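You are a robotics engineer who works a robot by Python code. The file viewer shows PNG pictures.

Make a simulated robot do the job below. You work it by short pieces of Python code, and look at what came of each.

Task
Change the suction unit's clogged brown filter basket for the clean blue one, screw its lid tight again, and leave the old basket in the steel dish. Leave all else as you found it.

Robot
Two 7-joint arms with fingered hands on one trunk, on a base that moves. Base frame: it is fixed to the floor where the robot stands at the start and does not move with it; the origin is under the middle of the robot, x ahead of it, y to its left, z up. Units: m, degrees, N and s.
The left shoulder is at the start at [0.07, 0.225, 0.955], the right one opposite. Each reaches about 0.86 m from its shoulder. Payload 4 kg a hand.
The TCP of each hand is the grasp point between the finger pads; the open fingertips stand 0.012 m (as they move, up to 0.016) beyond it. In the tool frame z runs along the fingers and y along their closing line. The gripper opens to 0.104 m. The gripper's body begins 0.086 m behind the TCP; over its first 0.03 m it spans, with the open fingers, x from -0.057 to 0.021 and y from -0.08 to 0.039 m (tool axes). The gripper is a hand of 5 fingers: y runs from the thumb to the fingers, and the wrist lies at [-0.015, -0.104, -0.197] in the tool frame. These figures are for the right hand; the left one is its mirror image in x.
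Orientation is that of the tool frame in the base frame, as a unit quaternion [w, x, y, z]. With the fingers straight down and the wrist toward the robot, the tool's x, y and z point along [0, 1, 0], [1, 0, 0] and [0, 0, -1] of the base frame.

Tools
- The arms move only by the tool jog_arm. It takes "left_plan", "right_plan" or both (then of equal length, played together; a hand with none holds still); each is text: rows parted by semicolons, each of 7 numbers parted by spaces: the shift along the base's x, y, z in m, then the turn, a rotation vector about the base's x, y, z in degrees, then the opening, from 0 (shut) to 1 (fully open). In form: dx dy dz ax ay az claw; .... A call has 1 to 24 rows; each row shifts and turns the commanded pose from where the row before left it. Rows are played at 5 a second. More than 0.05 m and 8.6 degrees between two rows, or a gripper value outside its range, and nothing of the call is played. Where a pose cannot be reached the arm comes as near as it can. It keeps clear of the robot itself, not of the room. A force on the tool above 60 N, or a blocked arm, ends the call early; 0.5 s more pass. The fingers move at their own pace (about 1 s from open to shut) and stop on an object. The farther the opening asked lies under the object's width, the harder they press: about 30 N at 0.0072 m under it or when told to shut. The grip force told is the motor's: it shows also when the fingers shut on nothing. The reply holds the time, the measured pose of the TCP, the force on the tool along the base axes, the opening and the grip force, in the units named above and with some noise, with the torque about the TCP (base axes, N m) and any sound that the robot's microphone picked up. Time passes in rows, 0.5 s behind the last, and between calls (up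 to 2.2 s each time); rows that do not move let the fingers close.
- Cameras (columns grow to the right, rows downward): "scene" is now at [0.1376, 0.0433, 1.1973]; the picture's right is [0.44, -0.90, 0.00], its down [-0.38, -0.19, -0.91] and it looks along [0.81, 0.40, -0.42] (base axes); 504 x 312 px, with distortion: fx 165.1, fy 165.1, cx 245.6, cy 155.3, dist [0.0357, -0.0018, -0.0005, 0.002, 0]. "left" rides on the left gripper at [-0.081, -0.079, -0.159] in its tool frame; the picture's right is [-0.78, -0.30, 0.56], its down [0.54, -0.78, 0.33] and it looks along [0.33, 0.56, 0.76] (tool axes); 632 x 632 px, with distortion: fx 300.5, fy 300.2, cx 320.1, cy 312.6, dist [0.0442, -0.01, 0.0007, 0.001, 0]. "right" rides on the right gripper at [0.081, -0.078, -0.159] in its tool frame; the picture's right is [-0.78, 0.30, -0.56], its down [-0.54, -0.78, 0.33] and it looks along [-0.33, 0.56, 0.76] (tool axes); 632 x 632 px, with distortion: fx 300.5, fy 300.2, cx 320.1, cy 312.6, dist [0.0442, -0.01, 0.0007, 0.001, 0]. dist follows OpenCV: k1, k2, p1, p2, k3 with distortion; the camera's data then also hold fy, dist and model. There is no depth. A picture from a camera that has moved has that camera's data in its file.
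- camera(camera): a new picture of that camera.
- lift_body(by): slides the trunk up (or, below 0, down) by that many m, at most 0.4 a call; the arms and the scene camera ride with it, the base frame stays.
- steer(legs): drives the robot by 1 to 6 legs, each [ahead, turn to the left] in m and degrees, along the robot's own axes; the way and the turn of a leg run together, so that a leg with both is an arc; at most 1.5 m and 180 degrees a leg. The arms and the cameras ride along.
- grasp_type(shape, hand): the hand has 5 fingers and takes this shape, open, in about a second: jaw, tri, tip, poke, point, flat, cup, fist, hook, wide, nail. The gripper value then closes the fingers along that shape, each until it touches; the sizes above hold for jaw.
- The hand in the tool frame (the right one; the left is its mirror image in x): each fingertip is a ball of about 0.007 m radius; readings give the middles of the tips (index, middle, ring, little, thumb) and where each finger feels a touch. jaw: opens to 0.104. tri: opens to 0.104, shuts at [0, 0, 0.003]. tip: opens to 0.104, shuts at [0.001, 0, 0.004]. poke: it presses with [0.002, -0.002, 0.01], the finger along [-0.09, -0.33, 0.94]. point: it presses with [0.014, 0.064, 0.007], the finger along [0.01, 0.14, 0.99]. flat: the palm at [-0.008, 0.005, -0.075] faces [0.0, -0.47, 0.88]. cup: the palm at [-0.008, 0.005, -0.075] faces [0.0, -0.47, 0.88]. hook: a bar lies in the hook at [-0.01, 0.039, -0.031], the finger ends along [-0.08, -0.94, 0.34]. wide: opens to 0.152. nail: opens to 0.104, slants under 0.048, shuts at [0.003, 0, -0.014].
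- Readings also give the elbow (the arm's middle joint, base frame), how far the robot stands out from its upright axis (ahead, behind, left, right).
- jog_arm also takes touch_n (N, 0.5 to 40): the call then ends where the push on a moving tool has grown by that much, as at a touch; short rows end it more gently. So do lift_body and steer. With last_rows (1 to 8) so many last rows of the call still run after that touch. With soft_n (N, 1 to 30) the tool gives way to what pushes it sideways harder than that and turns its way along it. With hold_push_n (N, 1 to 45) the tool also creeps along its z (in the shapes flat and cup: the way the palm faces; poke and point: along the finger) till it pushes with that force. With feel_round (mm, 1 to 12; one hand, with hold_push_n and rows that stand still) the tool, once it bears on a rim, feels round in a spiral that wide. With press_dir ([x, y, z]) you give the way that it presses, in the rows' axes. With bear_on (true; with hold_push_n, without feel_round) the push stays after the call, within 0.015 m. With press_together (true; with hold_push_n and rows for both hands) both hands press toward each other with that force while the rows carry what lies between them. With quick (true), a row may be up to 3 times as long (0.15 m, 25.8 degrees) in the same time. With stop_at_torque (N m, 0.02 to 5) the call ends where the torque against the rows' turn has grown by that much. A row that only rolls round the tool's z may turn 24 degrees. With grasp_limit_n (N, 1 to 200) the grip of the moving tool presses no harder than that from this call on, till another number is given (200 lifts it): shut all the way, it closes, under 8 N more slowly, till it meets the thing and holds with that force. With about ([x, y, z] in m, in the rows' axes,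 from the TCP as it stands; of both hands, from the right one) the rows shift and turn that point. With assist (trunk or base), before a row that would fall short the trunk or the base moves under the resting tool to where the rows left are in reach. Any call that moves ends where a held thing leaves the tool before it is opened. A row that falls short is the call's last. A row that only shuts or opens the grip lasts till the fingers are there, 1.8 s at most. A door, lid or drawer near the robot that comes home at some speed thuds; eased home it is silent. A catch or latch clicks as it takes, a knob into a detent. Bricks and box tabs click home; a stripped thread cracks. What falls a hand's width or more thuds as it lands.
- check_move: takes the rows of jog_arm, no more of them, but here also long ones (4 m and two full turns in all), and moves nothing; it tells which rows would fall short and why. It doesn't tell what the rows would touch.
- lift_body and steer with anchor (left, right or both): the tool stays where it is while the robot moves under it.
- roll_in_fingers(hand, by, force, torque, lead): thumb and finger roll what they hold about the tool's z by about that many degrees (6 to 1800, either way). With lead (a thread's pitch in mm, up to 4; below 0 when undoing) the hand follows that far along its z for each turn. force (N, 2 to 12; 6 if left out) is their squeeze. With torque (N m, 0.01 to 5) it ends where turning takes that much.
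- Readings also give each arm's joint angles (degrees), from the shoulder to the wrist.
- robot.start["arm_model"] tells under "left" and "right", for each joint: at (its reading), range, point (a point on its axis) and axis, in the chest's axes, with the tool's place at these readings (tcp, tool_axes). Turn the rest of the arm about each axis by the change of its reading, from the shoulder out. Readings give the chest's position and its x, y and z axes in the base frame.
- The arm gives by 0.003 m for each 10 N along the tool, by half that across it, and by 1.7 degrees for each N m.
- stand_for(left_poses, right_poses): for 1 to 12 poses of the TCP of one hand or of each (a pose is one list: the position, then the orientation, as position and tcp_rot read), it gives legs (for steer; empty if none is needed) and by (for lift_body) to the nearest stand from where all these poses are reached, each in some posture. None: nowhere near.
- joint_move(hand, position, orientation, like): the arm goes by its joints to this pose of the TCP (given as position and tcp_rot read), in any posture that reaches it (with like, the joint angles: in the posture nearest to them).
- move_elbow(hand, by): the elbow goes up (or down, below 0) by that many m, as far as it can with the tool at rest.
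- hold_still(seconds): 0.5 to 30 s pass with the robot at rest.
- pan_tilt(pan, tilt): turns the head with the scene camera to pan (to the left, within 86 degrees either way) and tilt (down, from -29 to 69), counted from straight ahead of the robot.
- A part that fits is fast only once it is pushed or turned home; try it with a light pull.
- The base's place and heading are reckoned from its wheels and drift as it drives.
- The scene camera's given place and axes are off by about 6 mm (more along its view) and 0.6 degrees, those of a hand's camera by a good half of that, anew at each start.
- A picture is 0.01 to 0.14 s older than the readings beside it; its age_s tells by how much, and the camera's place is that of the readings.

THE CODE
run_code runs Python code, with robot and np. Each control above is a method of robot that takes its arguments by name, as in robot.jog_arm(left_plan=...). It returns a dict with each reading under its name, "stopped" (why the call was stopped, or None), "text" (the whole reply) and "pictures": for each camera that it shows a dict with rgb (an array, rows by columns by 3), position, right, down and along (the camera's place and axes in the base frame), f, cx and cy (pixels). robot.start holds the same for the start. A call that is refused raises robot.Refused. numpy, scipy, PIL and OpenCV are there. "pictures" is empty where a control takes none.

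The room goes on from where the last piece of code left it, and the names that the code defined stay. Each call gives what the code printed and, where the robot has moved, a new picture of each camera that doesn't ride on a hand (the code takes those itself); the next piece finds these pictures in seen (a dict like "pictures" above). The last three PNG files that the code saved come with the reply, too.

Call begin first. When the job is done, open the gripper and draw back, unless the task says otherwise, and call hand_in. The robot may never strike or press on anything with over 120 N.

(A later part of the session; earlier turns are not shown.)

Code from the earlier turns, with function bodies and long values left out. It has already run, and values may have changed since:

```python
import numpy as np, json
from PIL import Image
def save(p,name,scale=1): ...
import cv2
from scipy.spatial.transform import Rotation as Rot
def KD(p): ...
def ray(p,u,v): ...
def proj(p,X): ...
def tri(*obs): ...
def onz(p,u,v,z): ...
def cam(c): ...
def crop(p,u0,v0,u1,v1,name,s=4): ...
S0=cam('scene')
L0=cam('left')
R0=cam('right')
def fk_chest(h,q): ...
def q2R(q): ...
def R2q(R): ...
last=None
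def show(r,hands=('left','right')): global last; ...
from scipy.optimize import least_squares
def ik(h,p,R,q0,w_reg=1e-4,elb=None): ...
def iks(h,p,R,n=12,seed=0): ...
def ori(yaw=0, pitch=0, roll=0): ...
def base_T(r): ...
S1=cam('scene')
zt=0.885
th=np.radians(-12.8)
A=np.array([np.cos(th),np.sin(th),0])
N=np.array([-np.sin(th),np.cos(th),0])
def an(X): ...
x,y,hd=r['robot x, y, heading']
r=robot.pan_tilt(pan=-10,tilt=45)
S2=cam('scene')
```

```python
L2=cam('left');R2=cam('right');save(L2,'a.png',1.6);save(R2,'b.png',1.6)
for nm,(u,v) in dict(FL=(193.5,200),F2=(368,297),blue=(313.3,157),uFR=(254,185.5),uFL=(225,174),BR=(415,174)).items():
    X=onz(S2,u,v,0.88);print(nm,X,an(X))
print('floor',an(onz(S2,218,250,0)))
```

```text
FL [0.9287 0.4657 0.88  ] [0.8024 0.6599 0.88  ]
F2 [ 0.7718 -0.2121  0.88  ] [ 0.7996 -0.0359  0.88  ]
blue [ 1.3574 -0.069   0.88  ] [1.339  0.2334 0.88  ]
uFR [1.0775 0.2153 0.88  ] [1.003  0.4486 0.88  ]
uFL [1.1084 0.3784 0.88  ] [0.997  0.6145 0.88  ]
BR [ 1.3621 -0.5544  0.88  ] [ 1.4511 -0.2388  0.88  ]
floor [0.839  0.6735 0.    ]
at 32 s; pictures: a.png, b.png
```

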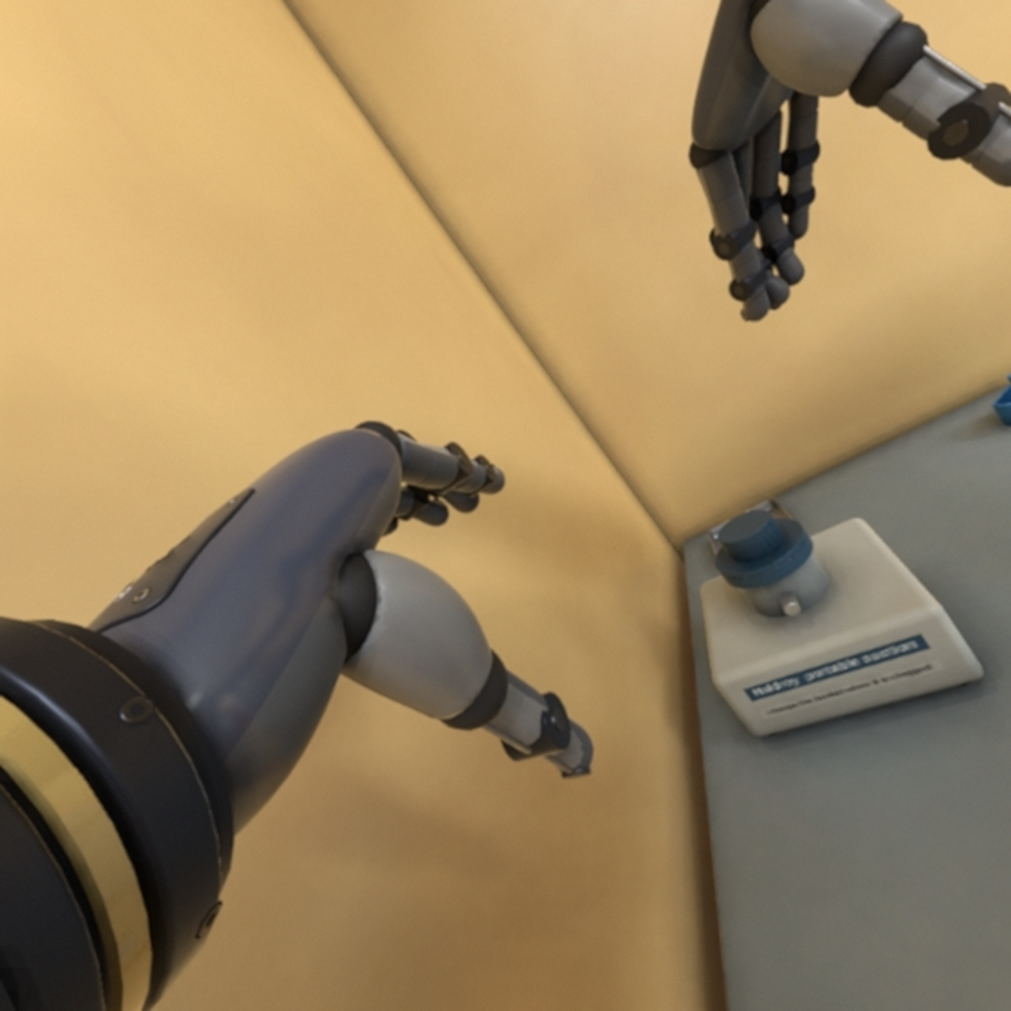

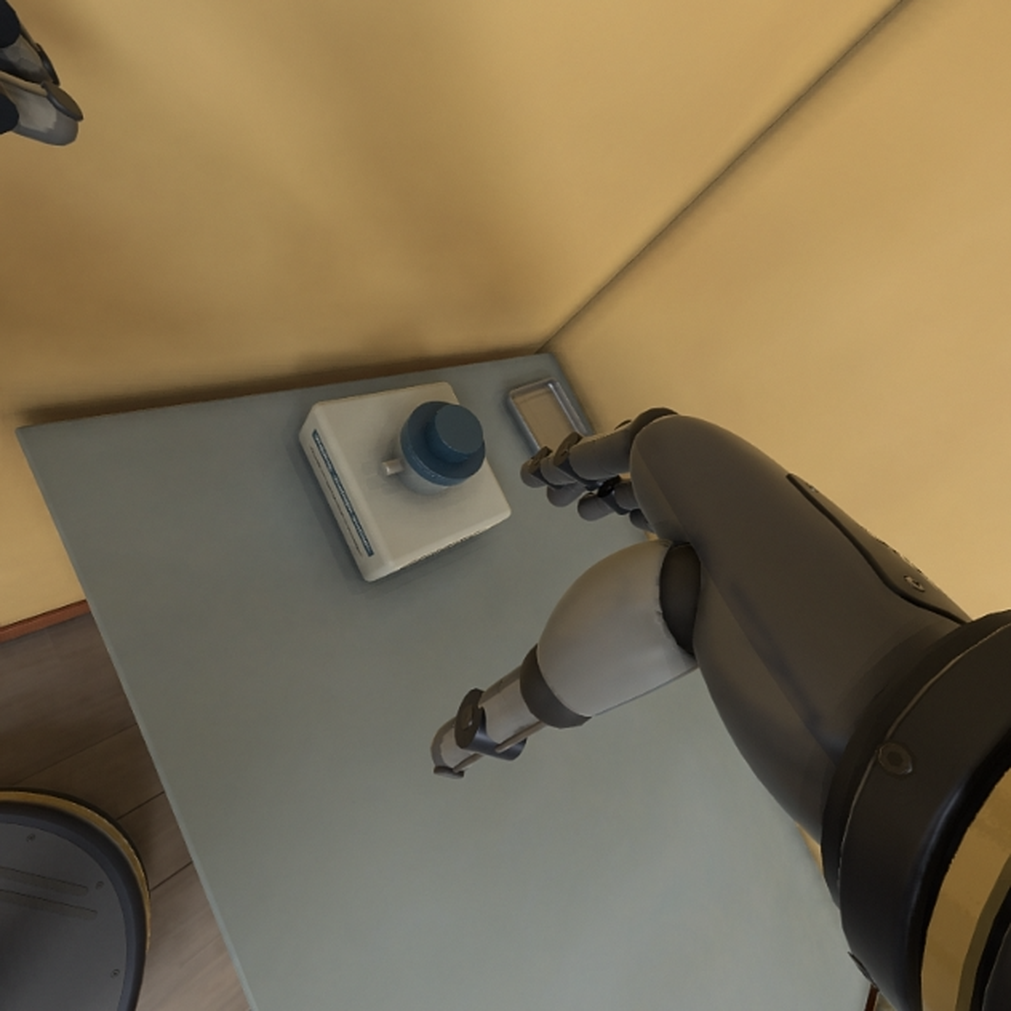

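```python
def pose(h,r=None):
    r=r or last
    return np.array(r[h+'_position']),q2R(r[h+'_tcp_rot'])
claw={'left':1.0,'right':1.0}
def rows_to(p0,R0,p1,R1,c,step=0.03,astep=6,n=None):
    d=np.array(p1)-p0;rv=np.degrees(Rot.from_matrix(R1@R0.T).as_rotvec())
    n=n or max(1,int(np.ceil(max(np.linalg.norm(d)/step,np.linalg.norm(rv)/astep))))
    return [list(d/n)+list(rv/n)+[c] for i in range(n)]
def txt(rows): return '; '.join(' '.join('%.5f'%x for x in r) for r in rows)
def jog(h,rows,quiet=False,**kw):
    global last
    r=robot.jog_arm(**{h+'_plan':txt(rows)},**kw);claw[h]=rows[-1][6];last=r
    if not quiet or r['stopped']: show(r,(h,))
    return r
def goto(h,p,R=None,c=None,step=0.03,astep=6,quiet=False,check=True,**kw):
    p0,R0=pose(h)
    if R is None:R=R0
    if c is None:c=claw[h]
    rows=rows_to(p0,R0,p,R,c,step,astep)
    if check:
        t=robot.check_move(**{h+'_plan':txt(rows_to(p0,R0,p,R,c,n=1))})['text']
        if 'fall short' in t: print('CHECK:',t);return None
    while rows:
        r=jog(h,rows[:24],quiet=quiet or len(rows)>24,**kw);rows=rows[24:]
        if r['stopped']:break
    return r
last=robot.hold_still(seconds=0.5)
print(tri((R2,458/1.6,428/1.6),(L2,746/1.6,527/1.6),(S2,737/3,451/3)))
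LID=np.array([1.162,0.283,1.03])
r=goto('right',[1.10,0.24,1.15],ori(25))
Ra=cam('right');save(Ra,'a.png',1.6)
r=goto('right',[1.162,0.283,1.11],ori(50))
Rb=cam('right');save(Rb,'b.png',1.6)
```

```text
(array([1.1568, 0.2811, 1.0294]), [0.0017, 0.0009, 0.002])
t 33.6 stopped: None | base [0.4848, 0.088, 25.0] chest z 1.3518 out [0.702, 0.27, 0.431, 0.468]
right p [1.1032, 0.2405, 1.1496] y [ 0.906  0.423 -0.004] z [-0.004 -0.002 -1.   ] F [0.1, -0.1, 0.0] T [0.0, 0.0, 0.01] w 0.1036 g 0.1
   q [83.3, 35.0, -81.7, 95.8, -127.3, 76.8, -117.5] elb [0.9705, -0.1237, 1.3211]
  >> right joints allow a turn about the tool's z of: [120.0, -40.0]
t 35.0 stopped: None | base [0.4848, 0.088, 25.0] chest z 1.3518 out [0.776, 0.27, 0.431, 0.437]
right p [1.1617, 0.2845, 1.1101] y [0.64  0.769 0.002] z [ 0.001  0.002 -1.   ] F [0.3, -0.2, 0.6] T [-0.03, 0.0, 0.02] w 0.1036 g 0.0
   q [80.1, 28.2, -80.9, 71.5, -112.0, 56.1, -159.1] elb [0.9695, -0.0864, 1.3023]
  >> right joints allow a turn about the tool's z of: [110.0, 0.0]
at 35 s; pictures: scene, a.png, b.png
```

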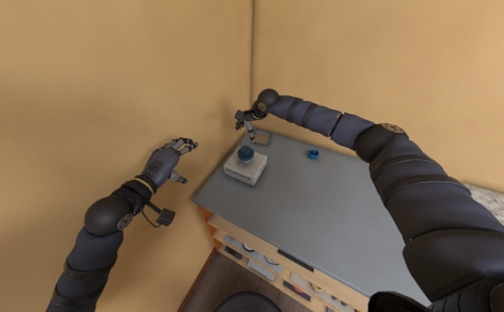

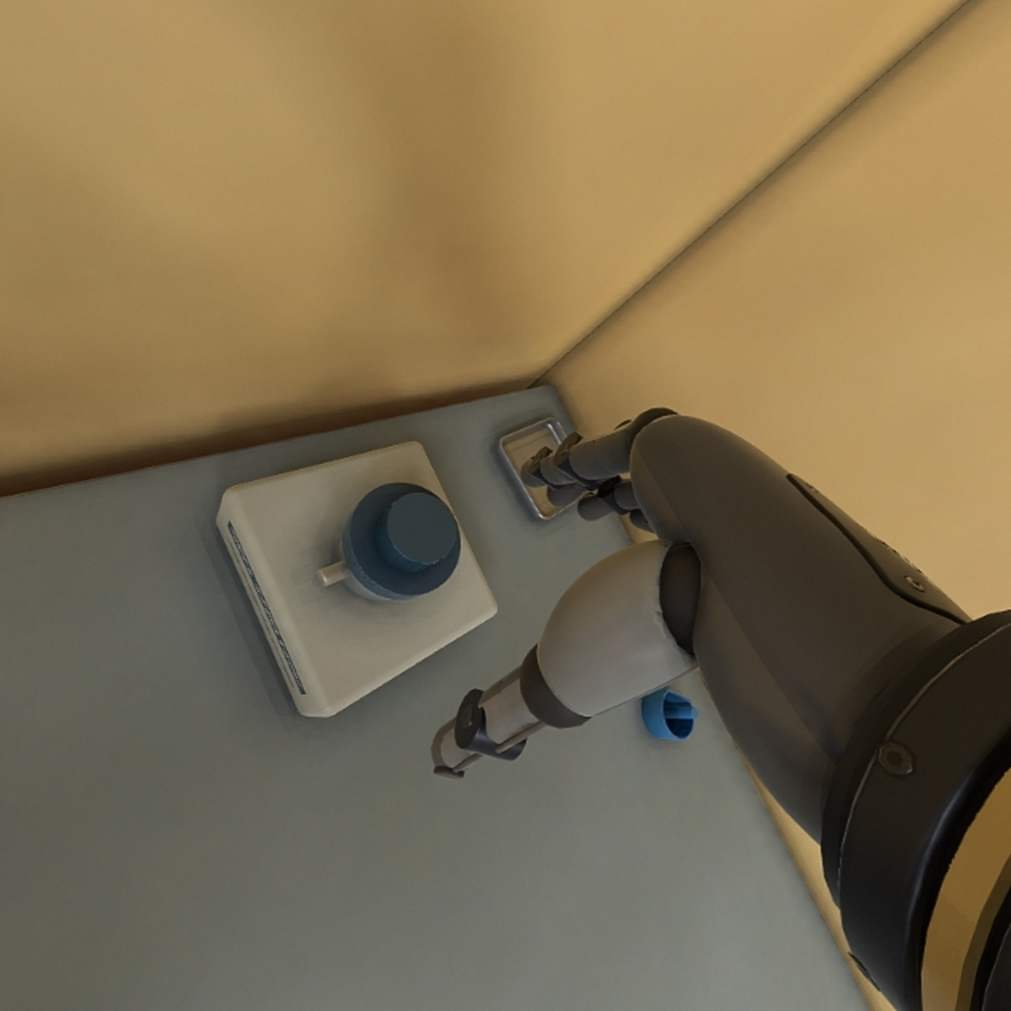

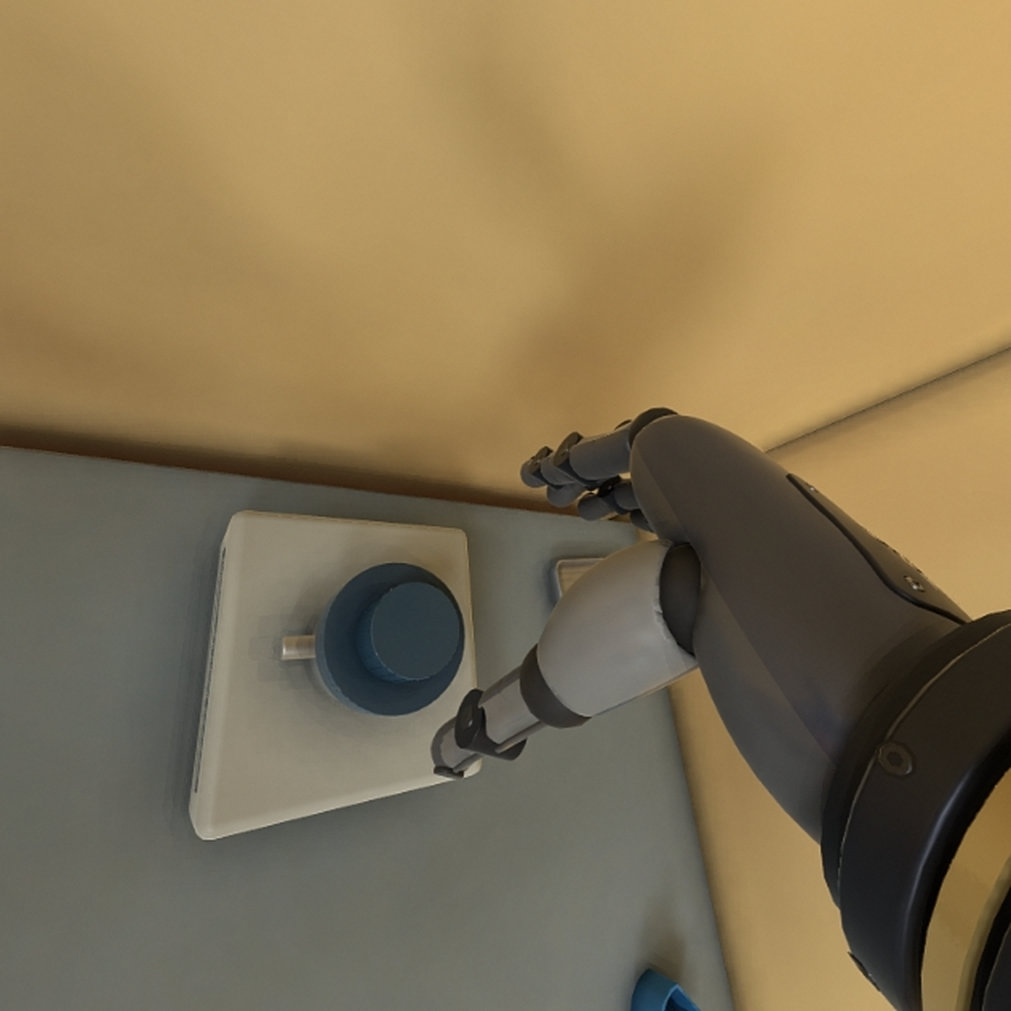

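```python
r=goto('right',[1.162,0.283,1.09],ori(0),quiet=True);robot.hold_still(seconds=0.5)
Rc_=cam('right')
r=goto('right',[1.06,0.20,1.09],ori(20,20),quiet=False);robot.hold_still(seconds=0.5)
Rd=cam('right')
def circ(c,r,z,n=72):
    t=np.linspace(0,2*np.pi,n,endpoint=False);return np.stack([c[0]+r*np.cos(t),c[1]+r*np.sin(t),np.full(n,z)],1)
def contour_blue(p,X,rad=70,thr=8):
    u,v=proj(p,X)[0]
    im=cv2.GaussianBlur(p['rgb'].astype(np.float32),(0,0),0.7)
    s=4
    u0,v0=int(max(0,u-rad)),int(max(0,v-rad))
    sub=im[v0:int(v+rad),u0:int(u+rad)]
    sub=cv2.resize(sub,None,fx=s,fy=s,interpolation=cv2.INTER_CUBIC)
    m=((sub[...,2]-sub[...,0])>thr).astype(np.uint8)
    m=cv2.morphologyEx(m,cv2.MORPH_OPEN,np.ones((7,7),np.uint8))
    cs,_=cv2.findContours(m,cv2.RETR_EXTERNAL,cv2.CHAIN_APPROX_NONE)
    cs=[c for c in cs if cv2.pointPolygonTest(c,(float((u-u0)*s),float((v-v0)*s)),True)>-20]
    c=max(cs,key=cv2.contourArea)[:,0,:].astype(float)
    return (c+0.5)/s-0.5+[u0,v0]
def overlay(p,curves,center,rad=70,s=4,pts=None):
    u,v=proj(p,center)[0];u0,v0=int(u-rad),int(v-rad)
    im=np.array(Image.fromarray(p['rgb']).crop((u0,v0,u0+2*rad,v0+2*rad)).resize((2*rad*s,2*rad*s),Image.BICUBIC))
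    im=(255*(im/255.)**0.7).astype(np.uint8)
    for C in curves:
        for q in proj(p,C):
            cv2.circle(im,(int(round((q[0]-u0+.5)*s-.5)),int(round((q[1]-v0+.5)*s-.5))),1,(255,0,0),-1)
    if pts is not None:
        for q in pts: cv2.circle(im,(int(round((q[0]-u0+.5)*s-.5)),int(round((q[1]-v0+.5)*s-.5))),1,(0,255,0),-1)
    return im
views=[R2,Ra,Rb,Rc_,Rd]
LID=np.array([1.157,0.281,1.02])
cons=[contour_blue(p,LID,80,-3) for p in views]
ims=[overlay(p,[],LID,70,3,c[::20]) for p,c in zip(views,cons)]
Image.fromarray(np.vstack([np.hstack(ims[:3]),np.hstack(ims[3:]+[ims[0]*0])])).save('a.png')
```

```text
t 39.8 stopped: None | base [0.4848, 0.088, 25.0] chest z 1.3521 out [0.636, 0.27, 0.432, 0.504]
right p [1.0586, 0.2, 1.0869] y [0.882 0.325 0.341] z [ 0.322  0.114 -0.94 ] F [-0.7, 0.6, -0.1] T [-0.06, -0.01, 0.03] w 0.1036 g 0.1
   q [77.1, 43.5, -97.0, 118.9, -163.9, 78.5, -86.7] elb [0.9547, -0.1747, 1.2915]
  >> right joints allow a turn about the tool's z of: [300.0, -70.0]
at 40 s; pictures: scene, a.png
```

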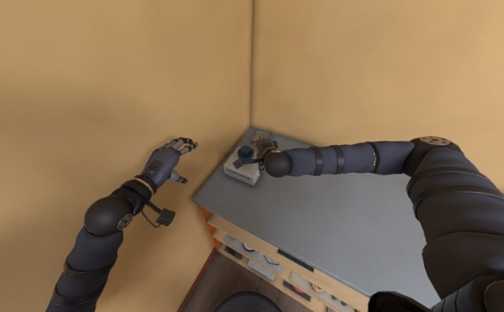

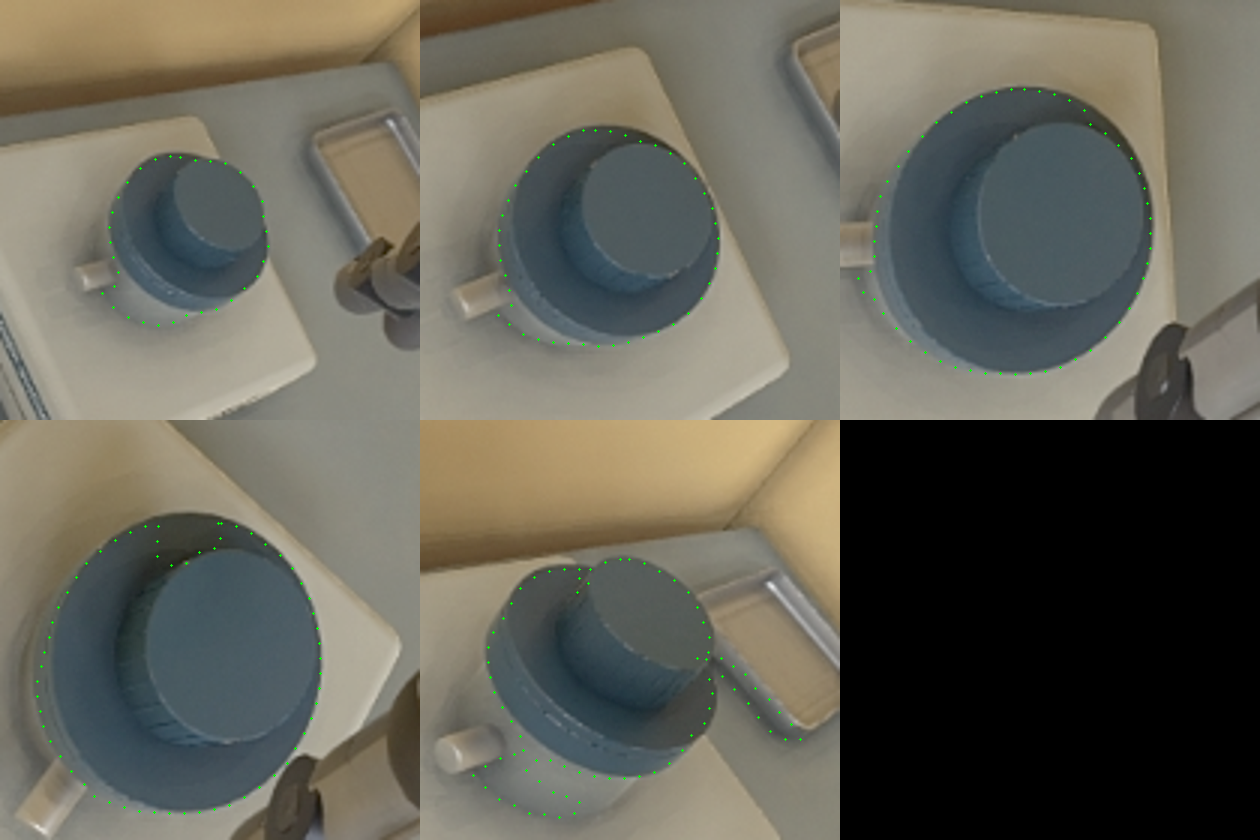

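```python
def corr(p,x):
    # x: camera-frame offset (m) and rotation (rad)
    M=np.stack([p['right'],p['down'],p['along']],1)
    M2=M@Rot.from_rotvec(x[3:6]).as_matrix()
    q=dict(p);q['position']=np.array(p['position'])+M@x[:3];q['right'],q['down'],q['along']=M2.T
    return q
def uncrop(p,center,rad,s,pt):
    u,v=proj(p,center)[0];u0,v0=int(u-rad),int(v-rad)
    return (np.array(pt,float)+.5)/s-.5+[u0,v0]
bb=[(173,159,266,251),(161,143,294,278),(137,122,304,307),(147,128,320,324),(170,137,293,250)]
BB=[np.concatenate([uncrop(p,LID,70,3,b[:2]),uncrop(p,LID,70,3,b[2:])]) for p,b in zip(views,bb)]
def bbox(p,C):
    uv=proj(p,C);return np.concatenate([uv.min(0),uv.max(0)])
def f(x,w=1):
    e=[(bbox(corr(p,x[4:]),circ(x[:2],x[3],x[2],180))-b)/0.7 for p,b in zip(views,BB)]
    return np.concatenate(e+[x[4:7]/0.003*w,x[7:10]/0.006*w])
for w in [100,1]:
    s=least_squares(f,[1.157,0.281,1.03,0.02,0,0,0,0,0,0],args=(w,),x_scale=0.001)
    print(s.x,(s.fun[:20]*.7).round(1))
CX=s.x[4:];KN=s.x[:4]
ims=[overlay(corr(p,CX),[circ(KN,KN[3],KN[2],36),circ(KN,KN[3],KN[2]-0.022,36),circ(KN,0.036,KN[2]-0.022,36),circ(KN,0.036,KN[2]-0.038,36)],LID,70,3) for p in views]
Image.fromarray(np.vstack([np.hstack(ims[:3]),np.hstack(ims[3:]+[ims[0]*0])])).save('a.png')
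p0,R0=pose('right')
tips=np.array(last['right_fingertips'])@R0.T+p0
Image.fromarray(overlay(corr(Rd,CX),[tips,circ(tips[4],0.007,tips[4][2],24),circ(tips[0],0.007,tips[0][2],24)],p0,150,3)).save('b.png')
```

```text
[ 1.1537  0.2793  1.0352  0.0239 -0.     -0.     -0.      0.     -0.
  0.    ] [ 1.8 -0.3  0.9 -0.2 -0.7 -0.  -1.5 -0.2 -0.6  1.3 -0.3  1.3  0.2 -0.4
 -0.3 -1.1 -1.2 -1.   0.6 -0.3]
[ 1.1526  0.2806  1.035   0.0241 -0.0019 -0.0006 -0.0026 -0.0002  0.0022
  0.0019] [ 1.4  0.   0.6  0.3 -0.8  0.1 -1.4  0.   0.2  0.2  0.3  0.   0.5  0.1
 -0.  -0.3 -1.2 -0.5  0.6  0.2]
at 40 s; pictures: a.png, b.png
```

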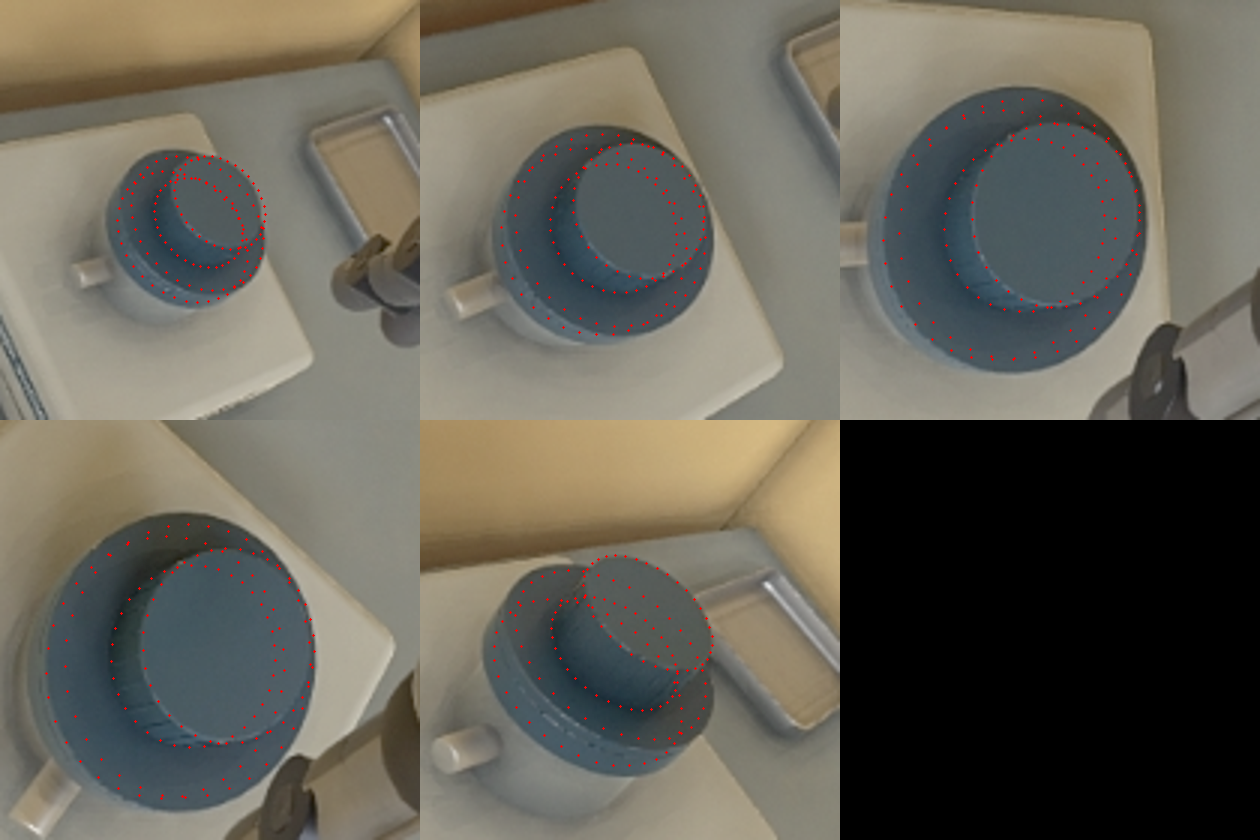

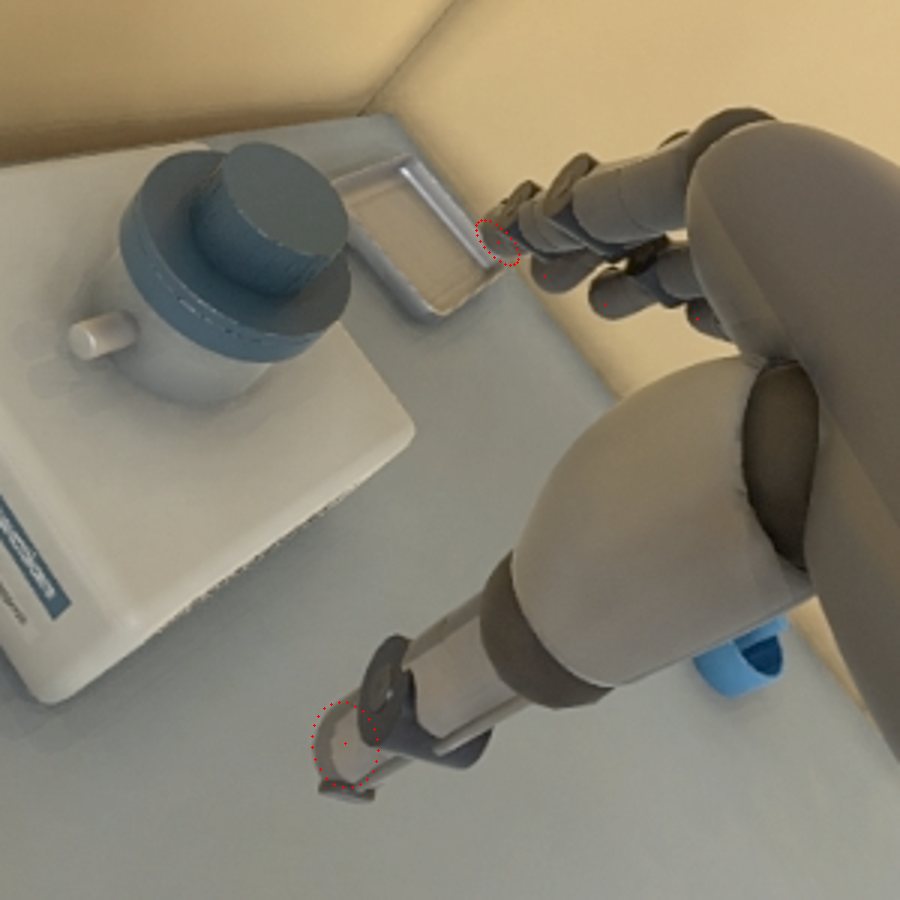

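```python
def rc():
    return corr(cam('right'),CX)
V=[corr(p,CX) for p in views]
def P(p,u,v,s=1.6): return (p,(u+.5)/s-.5,(v+.5)/s-.5)
# wall corner line
def vline(obs):
    M=[];b=[]
    for p,u,v in obs:
        o,d=ray(p,u,v);n=np.array([-d[1],d[0]]);n/=np.linalg.norm(n);M.append(n);b.append(n@o[:2])
    return np.linalg.lstsq(np.array(M),np.array(b),rcond=None)[0]
w=vline([P(V[0],700,190),P(V[1],700,232),P(V[2],900,393),P(L2,500,290),(S2,252.3,60),(S1,214.5,50)]);print('wall corner',an(np.append(w,0)))
print('table corner',an(tri(P(V[0],549,353),P(V[1],551,385),P(L2,684,543))[0]))
for nm,o in dict(FRtop=[P(V[0],378,570),P(V[1],329,712),P(V[2],208,836)],BRtop=[P(V[0],510,513),P(V[1],497,611)],BLtop=[P(V[0],447,383),P(V[1],417,442),P(V[2],464,530)],FLtop=[P(V[0],317,403),P(V[1],230,490),P(V[2],238,513)]).items():
    X,e=tri(*o);print(nm,X,an(X),e)
r=robot.grasp_type(shape='tri',hand='right');show(r,('right',));print(r['right_fingertips'])
K=KN[:2].copy()
r=goto('right',[K[0],K[1],1.075],ori(-15))
print(robot.check_move(right_plan='0 0 -0.048 0 0 0 1; 0 0 0 0 0 35 1; 0 0 0 0 0 30 1;0 0 0 0 0 10 1')['text'])
save(rc(),'a.png',1.5)
```

```text
wall corner [1.4295 0.6868 0.    ]
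table corner [1.4207 0.6694 0.8812]
FRtop [1.0636 0.2152 0.9295] [0.9895 0.4455 0.9295] [0.0079, 0.0049, 0.0039]
BRtop [1.2073 0.1854 0.9563] [1.1362 0.4482 0.9563] [0.0016, 0.0016]
BLtop [1.2483 0.346  0.9495] [1.1406 0.6139 0.9495] [0.0009, 0.0016, 0.0008]
FLtop [1.0943 0.375  0.9612] [0.984  0.6081 0.9612] [0.0017, 0.0016, 0.0009]
t 41.2 stopped: None | base [0.4848, 0.088, 25.0] chest z 1.3525 out [0.636, 0.27, 0.431, 0.505]
right p [1.0584, 0.1995, 1.0873] y [0.882 0.326 0.339] z [ 0.319  0.114 -0.941] F [0.6, 0.3, -0.5] T [-0.01, 0.06, 0.03] w 0.1021 g 0.0
   q [77.2, 43.5, -97.0, 118.8, -163.7, 78.5, -86.8] elb [0.9566, -0.1731, 1.2944]
[[0.0087, 0.0582, 0.0035], [-0.0086, 0.0594, 0.0044], [-0.0247, -0.0063, -0.0495], [-0.0371, -0.0083, -0.0563], [0.0008, -0.0585, 0.0013]]
t 43.9 stopped: None | base [0.4848, 0.088, 25.0] chest z 1.3525 out [0.752, 0.27, 0.431, 0.352]
right p [1.1556, 0.2817, 1.0746] y [ 0.965 -0.263 -0.   ] z [ 0.     0.003 -1.   ] F [0.2, -0.1, 0.4] T [-0.01, 0.0, 0.0] w 0.1021 g 0.0
   q [79.2, 13.3, -85.9, 64.3, -137.2, 88.0, -87.2] elb [0.9541, -0.0009, 1.292]
  >> right joints allow a turn about the tool's z of: [40.0, -70.0]
every row is in reach
right fingertips at the last pose, as now bent (base frame): [[1.176, 0.336, 1.025], [1.192, 0.328, 1.024], [1.173, 0.263, 1.083], [1.182, 0.256, 1.09], [1.124, 0.23, 1.026]]
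at 44 s; pictures: scene, a.png
```

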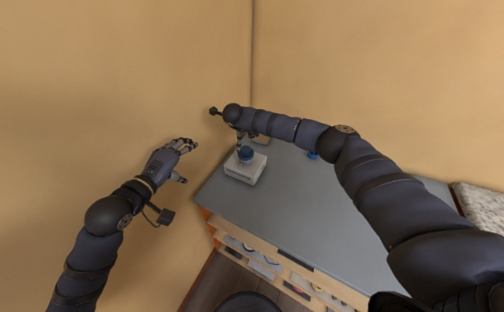

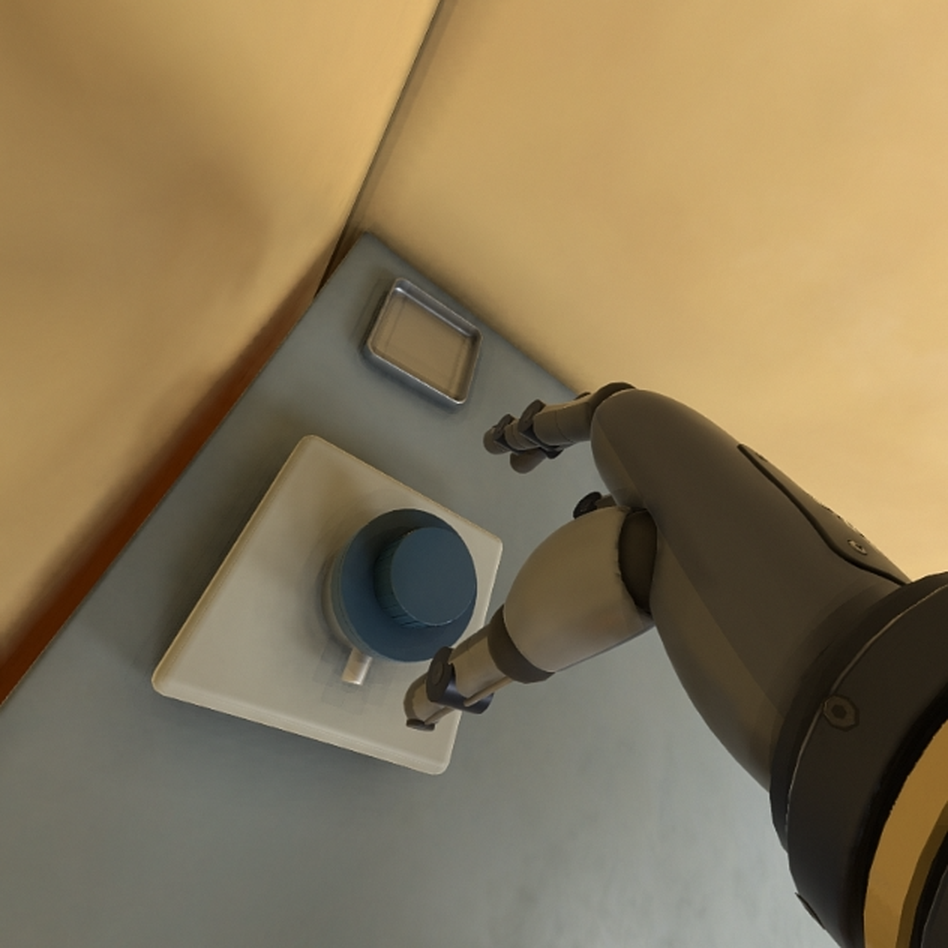

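```python
def fine(h,p,R,c=None,tol=0.0006,n=3,**kw):
    for i in range(n):
        p0,R0=pose(h)
        if np.linalg.norm(p0-np.array(p))<tol and np.degrees(Rot.from_matrix(R@R0.T).magnitude())<0.3 and (c is None or c==claw[h]): break
        r=goto(h,p,R,c,quiet=True,check=False,**kw)
        if r['stopped']:break
    show(last,(h,));return last
fine('right',[K[0],K[1],1.06],ori(-15),0.72)
r=goto('right',[K[0],K[1],1.028],ori(-15),step=0.008,touch_n=4)
print(r['right_fingertips'])
G0=rc()
Image.fromarray(overlay(G0,[circ(K,KN[3],KN[2],36)],np.append(K,1.02),150,3)).save('a.png')
```

```text
t 46.3 stopped: None | base [0.4848, 0.088, 25.0] chest z 1.3525 out [0.743, 0.27, 0.431, 0.352]
right p [1.1508, 0.2804, 1.0595] y [ 0.965 -0.263 -0.007] z [-0.007  0.002 -1.   ] F [0.3, -0.8, 0.2] T [0.04, 0.0, 0.03] w 0.0763 g 0.1
   q [78.1, 13.4, -86.5, 64.6, -137.5, 87.4, -86.2] elb [0.9559, -0.0042, 1.2861]
  >> right joints allow a turn about the tool's z of: [40.0, -70.0]
t 48.0 stopped: None | base [0.4848, 0.088, 25.0] chest z 1.3525 out [0.744, 0.27, 0.431, 0.346]
right p [1.1506, 0.2821, 1.0281] y [ 0.967 -0.255 -0.003] z [-0.003  0.    -1.   ] F [-0.1, 0.7, 0.2] T [-0.04, 0.02, -0.01] w 0.0763 g 0.0
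   q [75.6, 12.5, -88.1, 62.3, -139.1, 84.0, -85.2] elb [0.9518, 0.0009, 1.2726]
  >> right joints allow a turn about the tool's z of: [40.0, -70.0]
[[0.0087, 0.0452, 0.0037], [-0.0079, 0.0454, 0.0036], [-0.0254, -0.0065, -0.0561], [-0.0369, -0.0081, -0.0619], [0.0009, -0.0447, 0.0027]]
at 48 s; pictures: scene, a.png
```

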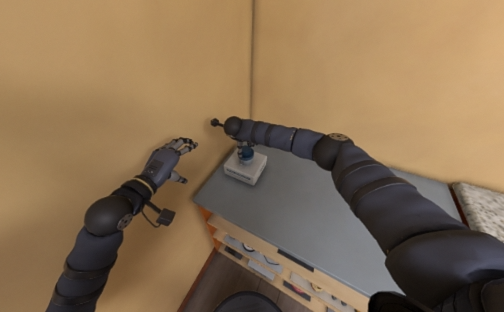

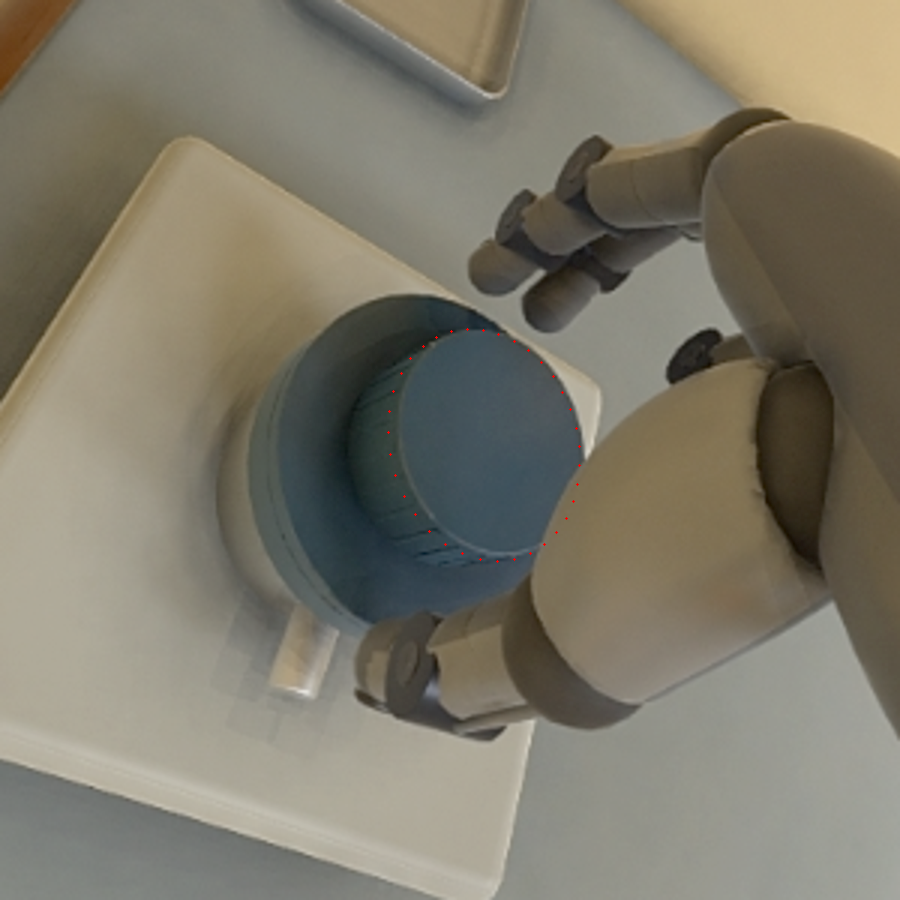

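```python
def uncorr(p,x):
    M2=np.stack([p['right'],p['down'],p['along']],1);M=M2@Rot.from_rotvec(x[3:6]).as_matrix().T
    q=dict(p);q['position']=np.array(p['position'])-M@x[:3];q['right'],q['down'],q['along']=M.T
    return q
b=(401,329,584,554)
c0=np.append(K,1.02)
views.append(uncorr(G0,CX));BB.append(np.concatenate([uncrop(G0,c0,150,3,b[:2]),uncrop(G0,c0,150,3,b[2:])]))
def f(x,w=1):
    e=[(bbox(corr(p,x[4:]),circ(x[:2],x[3],x[2],180))-b)/0.7 for p,b in zip(views[1:],BB[1:])]
    return np.concatenate(e+[x[4:7]/0.003*w,x[7:10]/0.006*w])
s=least_squares(f,[1.157,0.281,1.03,0.02,0,0,0,0,0,0],x_scale=0.001)
print(s.x,(s.fun[:20]*.7).round(1))
CX=s.x[4:];KN=s.x[:4];K=KN[:2].copy()
fine('right',[K[0],K[1],1.027],ori(-15),n=1)
r=jog('right',[[0,0,0,0,0,0,0.0]],grasp_limit_n=10)
r=robot.hold_still(seconds=0.6);show(r,('right',));print(r['right_fingertips'])
```

```text
[ 1.152   0.2796  1.033   0.0237 -0.0039  0.0027  0.0006  0.0054  0.0031
 -0.0028] [-0.1  0.3 -1.3 -0.3  0.1  0.6 -0.3 -0.1  1.9  0.4  0.5 -0.8 -0.3 -0.5
  1.  -0.1 -1.7 -0.5  0.2  0.9]
t 48.5 stopped: None | base [0.4848, 0.088, 25.0] chest z 1.3525 out [0.744, 0.27, 0.431, 0.348]
right p [1.1532, 0.2782, 1.0267] y [ 0.967 -0.255 -0.003] z [-0.003  0.    -1.   ] F [-0.3, -0.2, -0.4] T [-0.02, 0.01, 0.04] w 0.0763 g 0.1
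   q [75.5, 12.9, -88.2, 62.6, -139.1, 83.9, -85.2] elb [0.9519, -0.0005, 1.2733]
  >> right joints allow a turn about the tool's z of: [40.0, -70.0]
t 50.8 stopped: None | base [0.4848, 0.088, 25.0] chest z 1.3525 out [0.739, 0.27, 0.431, 0.349]
right p [1.1538, 0.2787, 1.0263] y [ 0.967 -0.255 -0.003] z [-0.003  0.    -1.   ] F [2.4, -0.7, 0.6] T [0.0, 0.03, -0.01] w 0.041 g 10.2
   q [75.5, 12.9, -88.2, 62.5, -139.1, 83.8, -85.2] elb [0.9503, -0.002, 1.2705]
  >> left_mean force: [0.03, -0.2, 0.11]
  >> right_mean force: [0.9, -0.28, -0.01]
  >> right_touch: [[0.0074, 0.0236, 0.0037], [-0.0069, 0.0222, 0.0043], -, -, [0.0008, -0.0239, 0.0039]]
  >> right joints allow a turn about the tool's z of: [40.0, -70.0]
t 51.4 stopped: None | base [0.4848, 0.088, 25.0] chest z 1.3525 out [0.739, 0.27, 0.431, 0.349]
right p [1.1537, 0.2787, 1.0263] y [ 0.967 -0.255 -0.003] z [-0.003  0.    -1.   ] F [1.0, -0.3, 0.7] T [0.01, -0.03, 0.01] w 0.041 g 10.1
   q [75.5, 12.9, -88.2, 62.6, -139.1, 83.8, -85.2] elb [0.9503, -0.002, 1.2705]
  >> left_mean force: [0.16, -0.18, -0.11]
  >> right_mean force: [2.07, -0.39, 0.09]
  >> right_touch: [[0.0081, 0.0231, 0.0034], [-0.0066, 0.0217, 0.0036], -, -, [0.0001, -0.0245, 0.0036]]
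[[0.0094, 0.027, 0.0053], [-0.0087, 0.0276, 0.0037], [-0.0251, -0.0065, -0.0642], [-0.0367, -0.0063, -0.0693], [0.0002, -0.0298, 0.0031]]
at 51 s; pictures: scene
```

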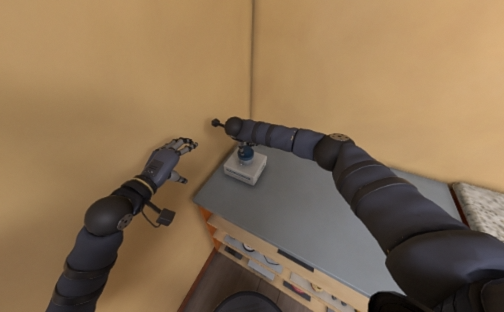

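```python
r=jog('right',[[0,0,0,0,0,0,0.0]]*2,grasp_limit_n=30)
G1=rc()
for i in range(3):
    r=jog('right',[[0,0,0,0,0,2,0.0]]*2,stop_at_torque=1.5)
G2=rc()
def box_curves(z=0.955):
    c=[np.array([1.0943,0.375]),np.array([1.2483,0.346]),np.array([1.2073,0.1854]),np.array([1.056,0.218])]
    return [np.array([np.append(c[i]+(c[(i+1)%4]-c[i])*t,z) for t in np.linspace(0,1,20)]) for i in range(4)]
def topview(p,c,z,half=0.15,px=600):
    g=np.linspace(half,-half,px);X=c[0]*np.array([1,0,0])+c[1]*np.array([0,1,0])+np.array([0,0,z])+g[:,None,None]*A+g[None,:,None]*N
    uv=proj(p,X.reshape(-1,3)).reshape(px,px,2).astype(np.float32)
    im=cv2.remap(p['rgb'],uv[...,0],uv[...,1],cv2.INTER_CUBIC)
    return (255*(im/255.)**0.7).astype(np.uint8)
Image.fromarray(np.hstack([topview(G1,K,0.955),topview(G2,K,0.955)])).save('a.png')
```

```text
t 52.2 stopped: None | base [0.4848, 0.088, 25.0] chest z 1.3525 out [0.739, 0.27, 0.431, 0.349]
right p [1.1534, 0.2788, 1.0264] y [ 0.967 -0.255  0.   ] z [ 0.  0. -1.] F [1.2, 0.2, -0.6] T [0.0, -0.06, 0.01] w 0.0345 g 29.3
   q [75.5, 12.9, -88.2, 62.6, -139.2, 83.8, -85.2] elb [0.9503, -0.002, 1.2705]
  >> left_mean force: [0.13, -0.06, -0.05]
  >> right_mean force: [1.61, -0.71, 0.06]
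  >> right_touch: [[0.008, 0.0234, 0.0039], [-0.0074, 0.0221, 0.0042], -, -, [0.0007, -0.0241, 0.0035]]
  >> right joints allow a turn about the tool's z of: [40.0, -70.0]
t 53.1 stopped: None | base [0.4848, 0.088, 25.0] chest z 1.3525 out [0.739, 0.27, 0.431, 0.355]
right p [1.1537, 0.2782, 1.0266] y [ 0.98  -0.201  0.   ] z [ 0.  0. -1.] F [-0.3, -2.9, 0.0] T [0.01, 0.05, -0.17] w 0.034 g 29.9
   q [75.6, 14.2, -88.6, 64.3, -139.2, 82.0, -87.4] elb [0.9548, -0.0103, 1.2713]
  >> right_touch: [[0.0082, 0.0223, 0.0036], [-0.0084, 0.0217, 0.0043], -, -, [0.0018, -0.0247, 0.0028]]
  >> right joints allow a turn about the tool's z of: [40.0, -70.0]
t 53.8 stopped: None | base [0.4848, 0.088, 25.0] chest z 1.3511 out [0.74, 0.27, 0.43, 0.364]
right p [1.1546, 0.2773, 1.0275] y [ 0.991 -0.134  0.006] z [ 0.006 -0.    -1.   ] F [-0.8, -2.4, 0.4] T [-0.01, 0.1, -0.32] w 0.0338 g 30.2
   q [75.7, 15.7, -89.1, 66.2, -139.3, 79.7, -89.7] elb [0.9555, -0.0174, 1.2734]
  >> right_touch: [[0.0084, 0.0216, 0.0042], [-0.0089, 0.0207, 0.0035], -, -, [0.0032, -0.025, 0.0033]]
  >> right joints allow a turn about the tool's z of: [50.0, -60.0]
t 54.6 stopped: None | base [0.4848, 0.088, 25.0] chest z 1.3511 out [0.741, 0.27, 0.43, 0.37]
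right p [1.1548, 0.2777, 1.0277] y [ 0.998 -0.066  0.   ] z [-0.    -0.003 -1.   ] F [0.0, -3.4, -0.7] T [0.02, 0.05, -0.35] w 0.0335 g 30.1
   q [75.8, 16.8, -89.3, 67.4, -138.8, 77.6, -92.9] elb [0.9583, -0.0226, 1.2719]
  >> right_touch: [[0.0079, 0.0221, 0.0036], [-0.0081, 0.0206, 0.0038], -, -, [0.0026, -0.0249, 0.0027]]
  >> right joints allow a turn about the tool's z of: [50.0, -60.0]
at 55 s; pictures: scene, a.png
```

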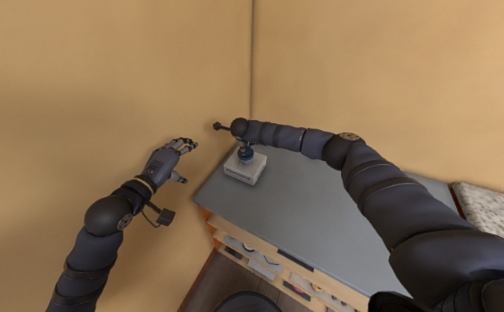

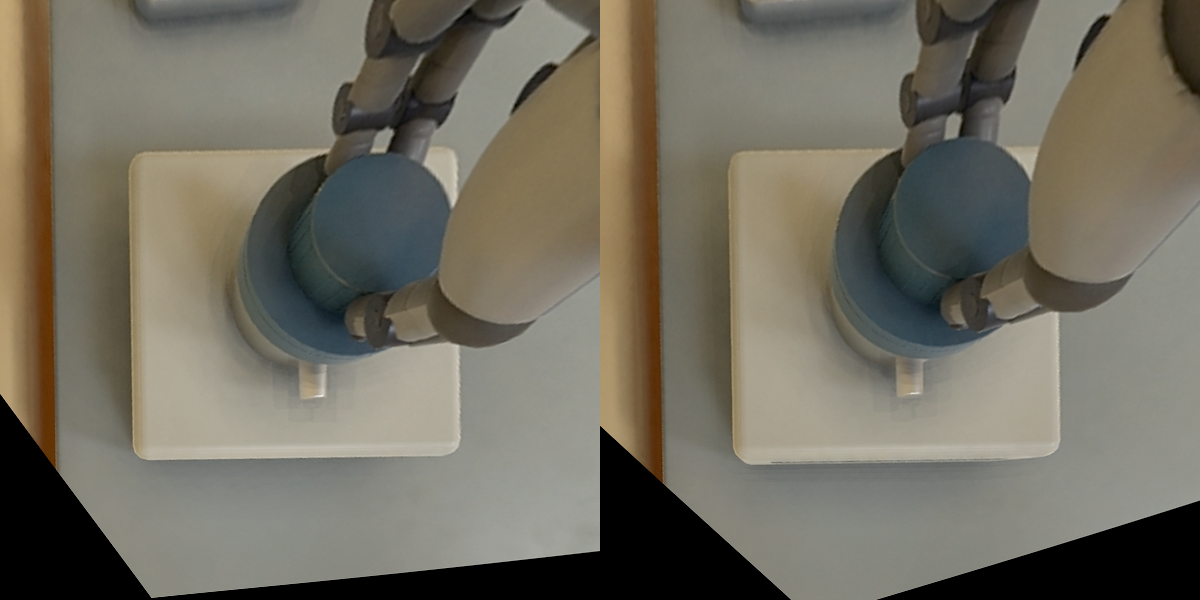

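```python
def yaw_of(h='right'):
    R=pose(h)[1];return np.degrees(np.arctan2(R[1,1],R[0,1]))
def brief(r,h='right'):
    print('yaw %.1f'%yaw_of(h),'p',r[h+'_position'],'F',r[h+'_wrist_force'],'T',r[h+'_wrist_torque'],'w',r[h+'_gripper_width'],'g',r[h+'_grip_force'],r['stopped'] or '',[l for l in r['text'].split('\n') if 'sound' in l or 'hear' in l])
for i in range(4):
    r=jog('right',[[0,0,0,0,0,2.5,0.0]]*2,stop_at_torque=1.0,quiet=True);brief(r)
show(r,('right',))
G3=rc()
Image.fromarray(np.hstack([topview(G1,K,0.955),topview(G3,K,0.955)])).save('a.png')
```

```text
yaw 1.3 p [1.1529, 0.2798, 1.0283] F [-0.1, 0.4, 0.2] T [-0.04, -0.09, -0.18] w 0.0333 g 30.0  []
yaw 6.8 p [1.1535, 0.2809, 1.0278] F [2.0, 2.1, 0.2] T [0.01, -0.1, -0.06] w 0.0327 g 30.4  []
yaw 12.0 p [1.1536, 0.2799, 1.0283] F [1.3, 1.8, -0.3] T [0.01, -0.04, 0.05] w 0.0331 g 30.1  []
yaw 16.7 p [1.1544, 0.2788, 1.0273] F [1.6, -1.0, 0.8] T [-0.03, -0.02, -0.03] w 0.0331 g 29.6  []
t 58.4 stopped: None | base [0.4848, 0.088, 25.0] chest z 1.3525 out [0.748, 0.27, 0.431, 0.403]
right p [1.1544, 0.2788, 1.0273] y [0.958 0.288 0.004] z [ 0.005 -0.004 -1.   ] F [1.6, -1.0, 0.8] T [-0.03, -0.02, -0.03] w 0.0331 g 29.6
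   q [76.3, 22.9, -90.5, 72.7, -135.8, 64.2, -110.1] elb [0.9615, -0.0563, 1.279]
  >> right_touch: [[0.0075, 0.0219, 0.0044], [-0.0069, 0.0213, 0.0037], -, -, [0.0, -0.0245, 0.0032]]
  >> right joints allow a turn about the tool's z of: [70.0, -40.0]
at 58 s; pictures: scene, a.png
```

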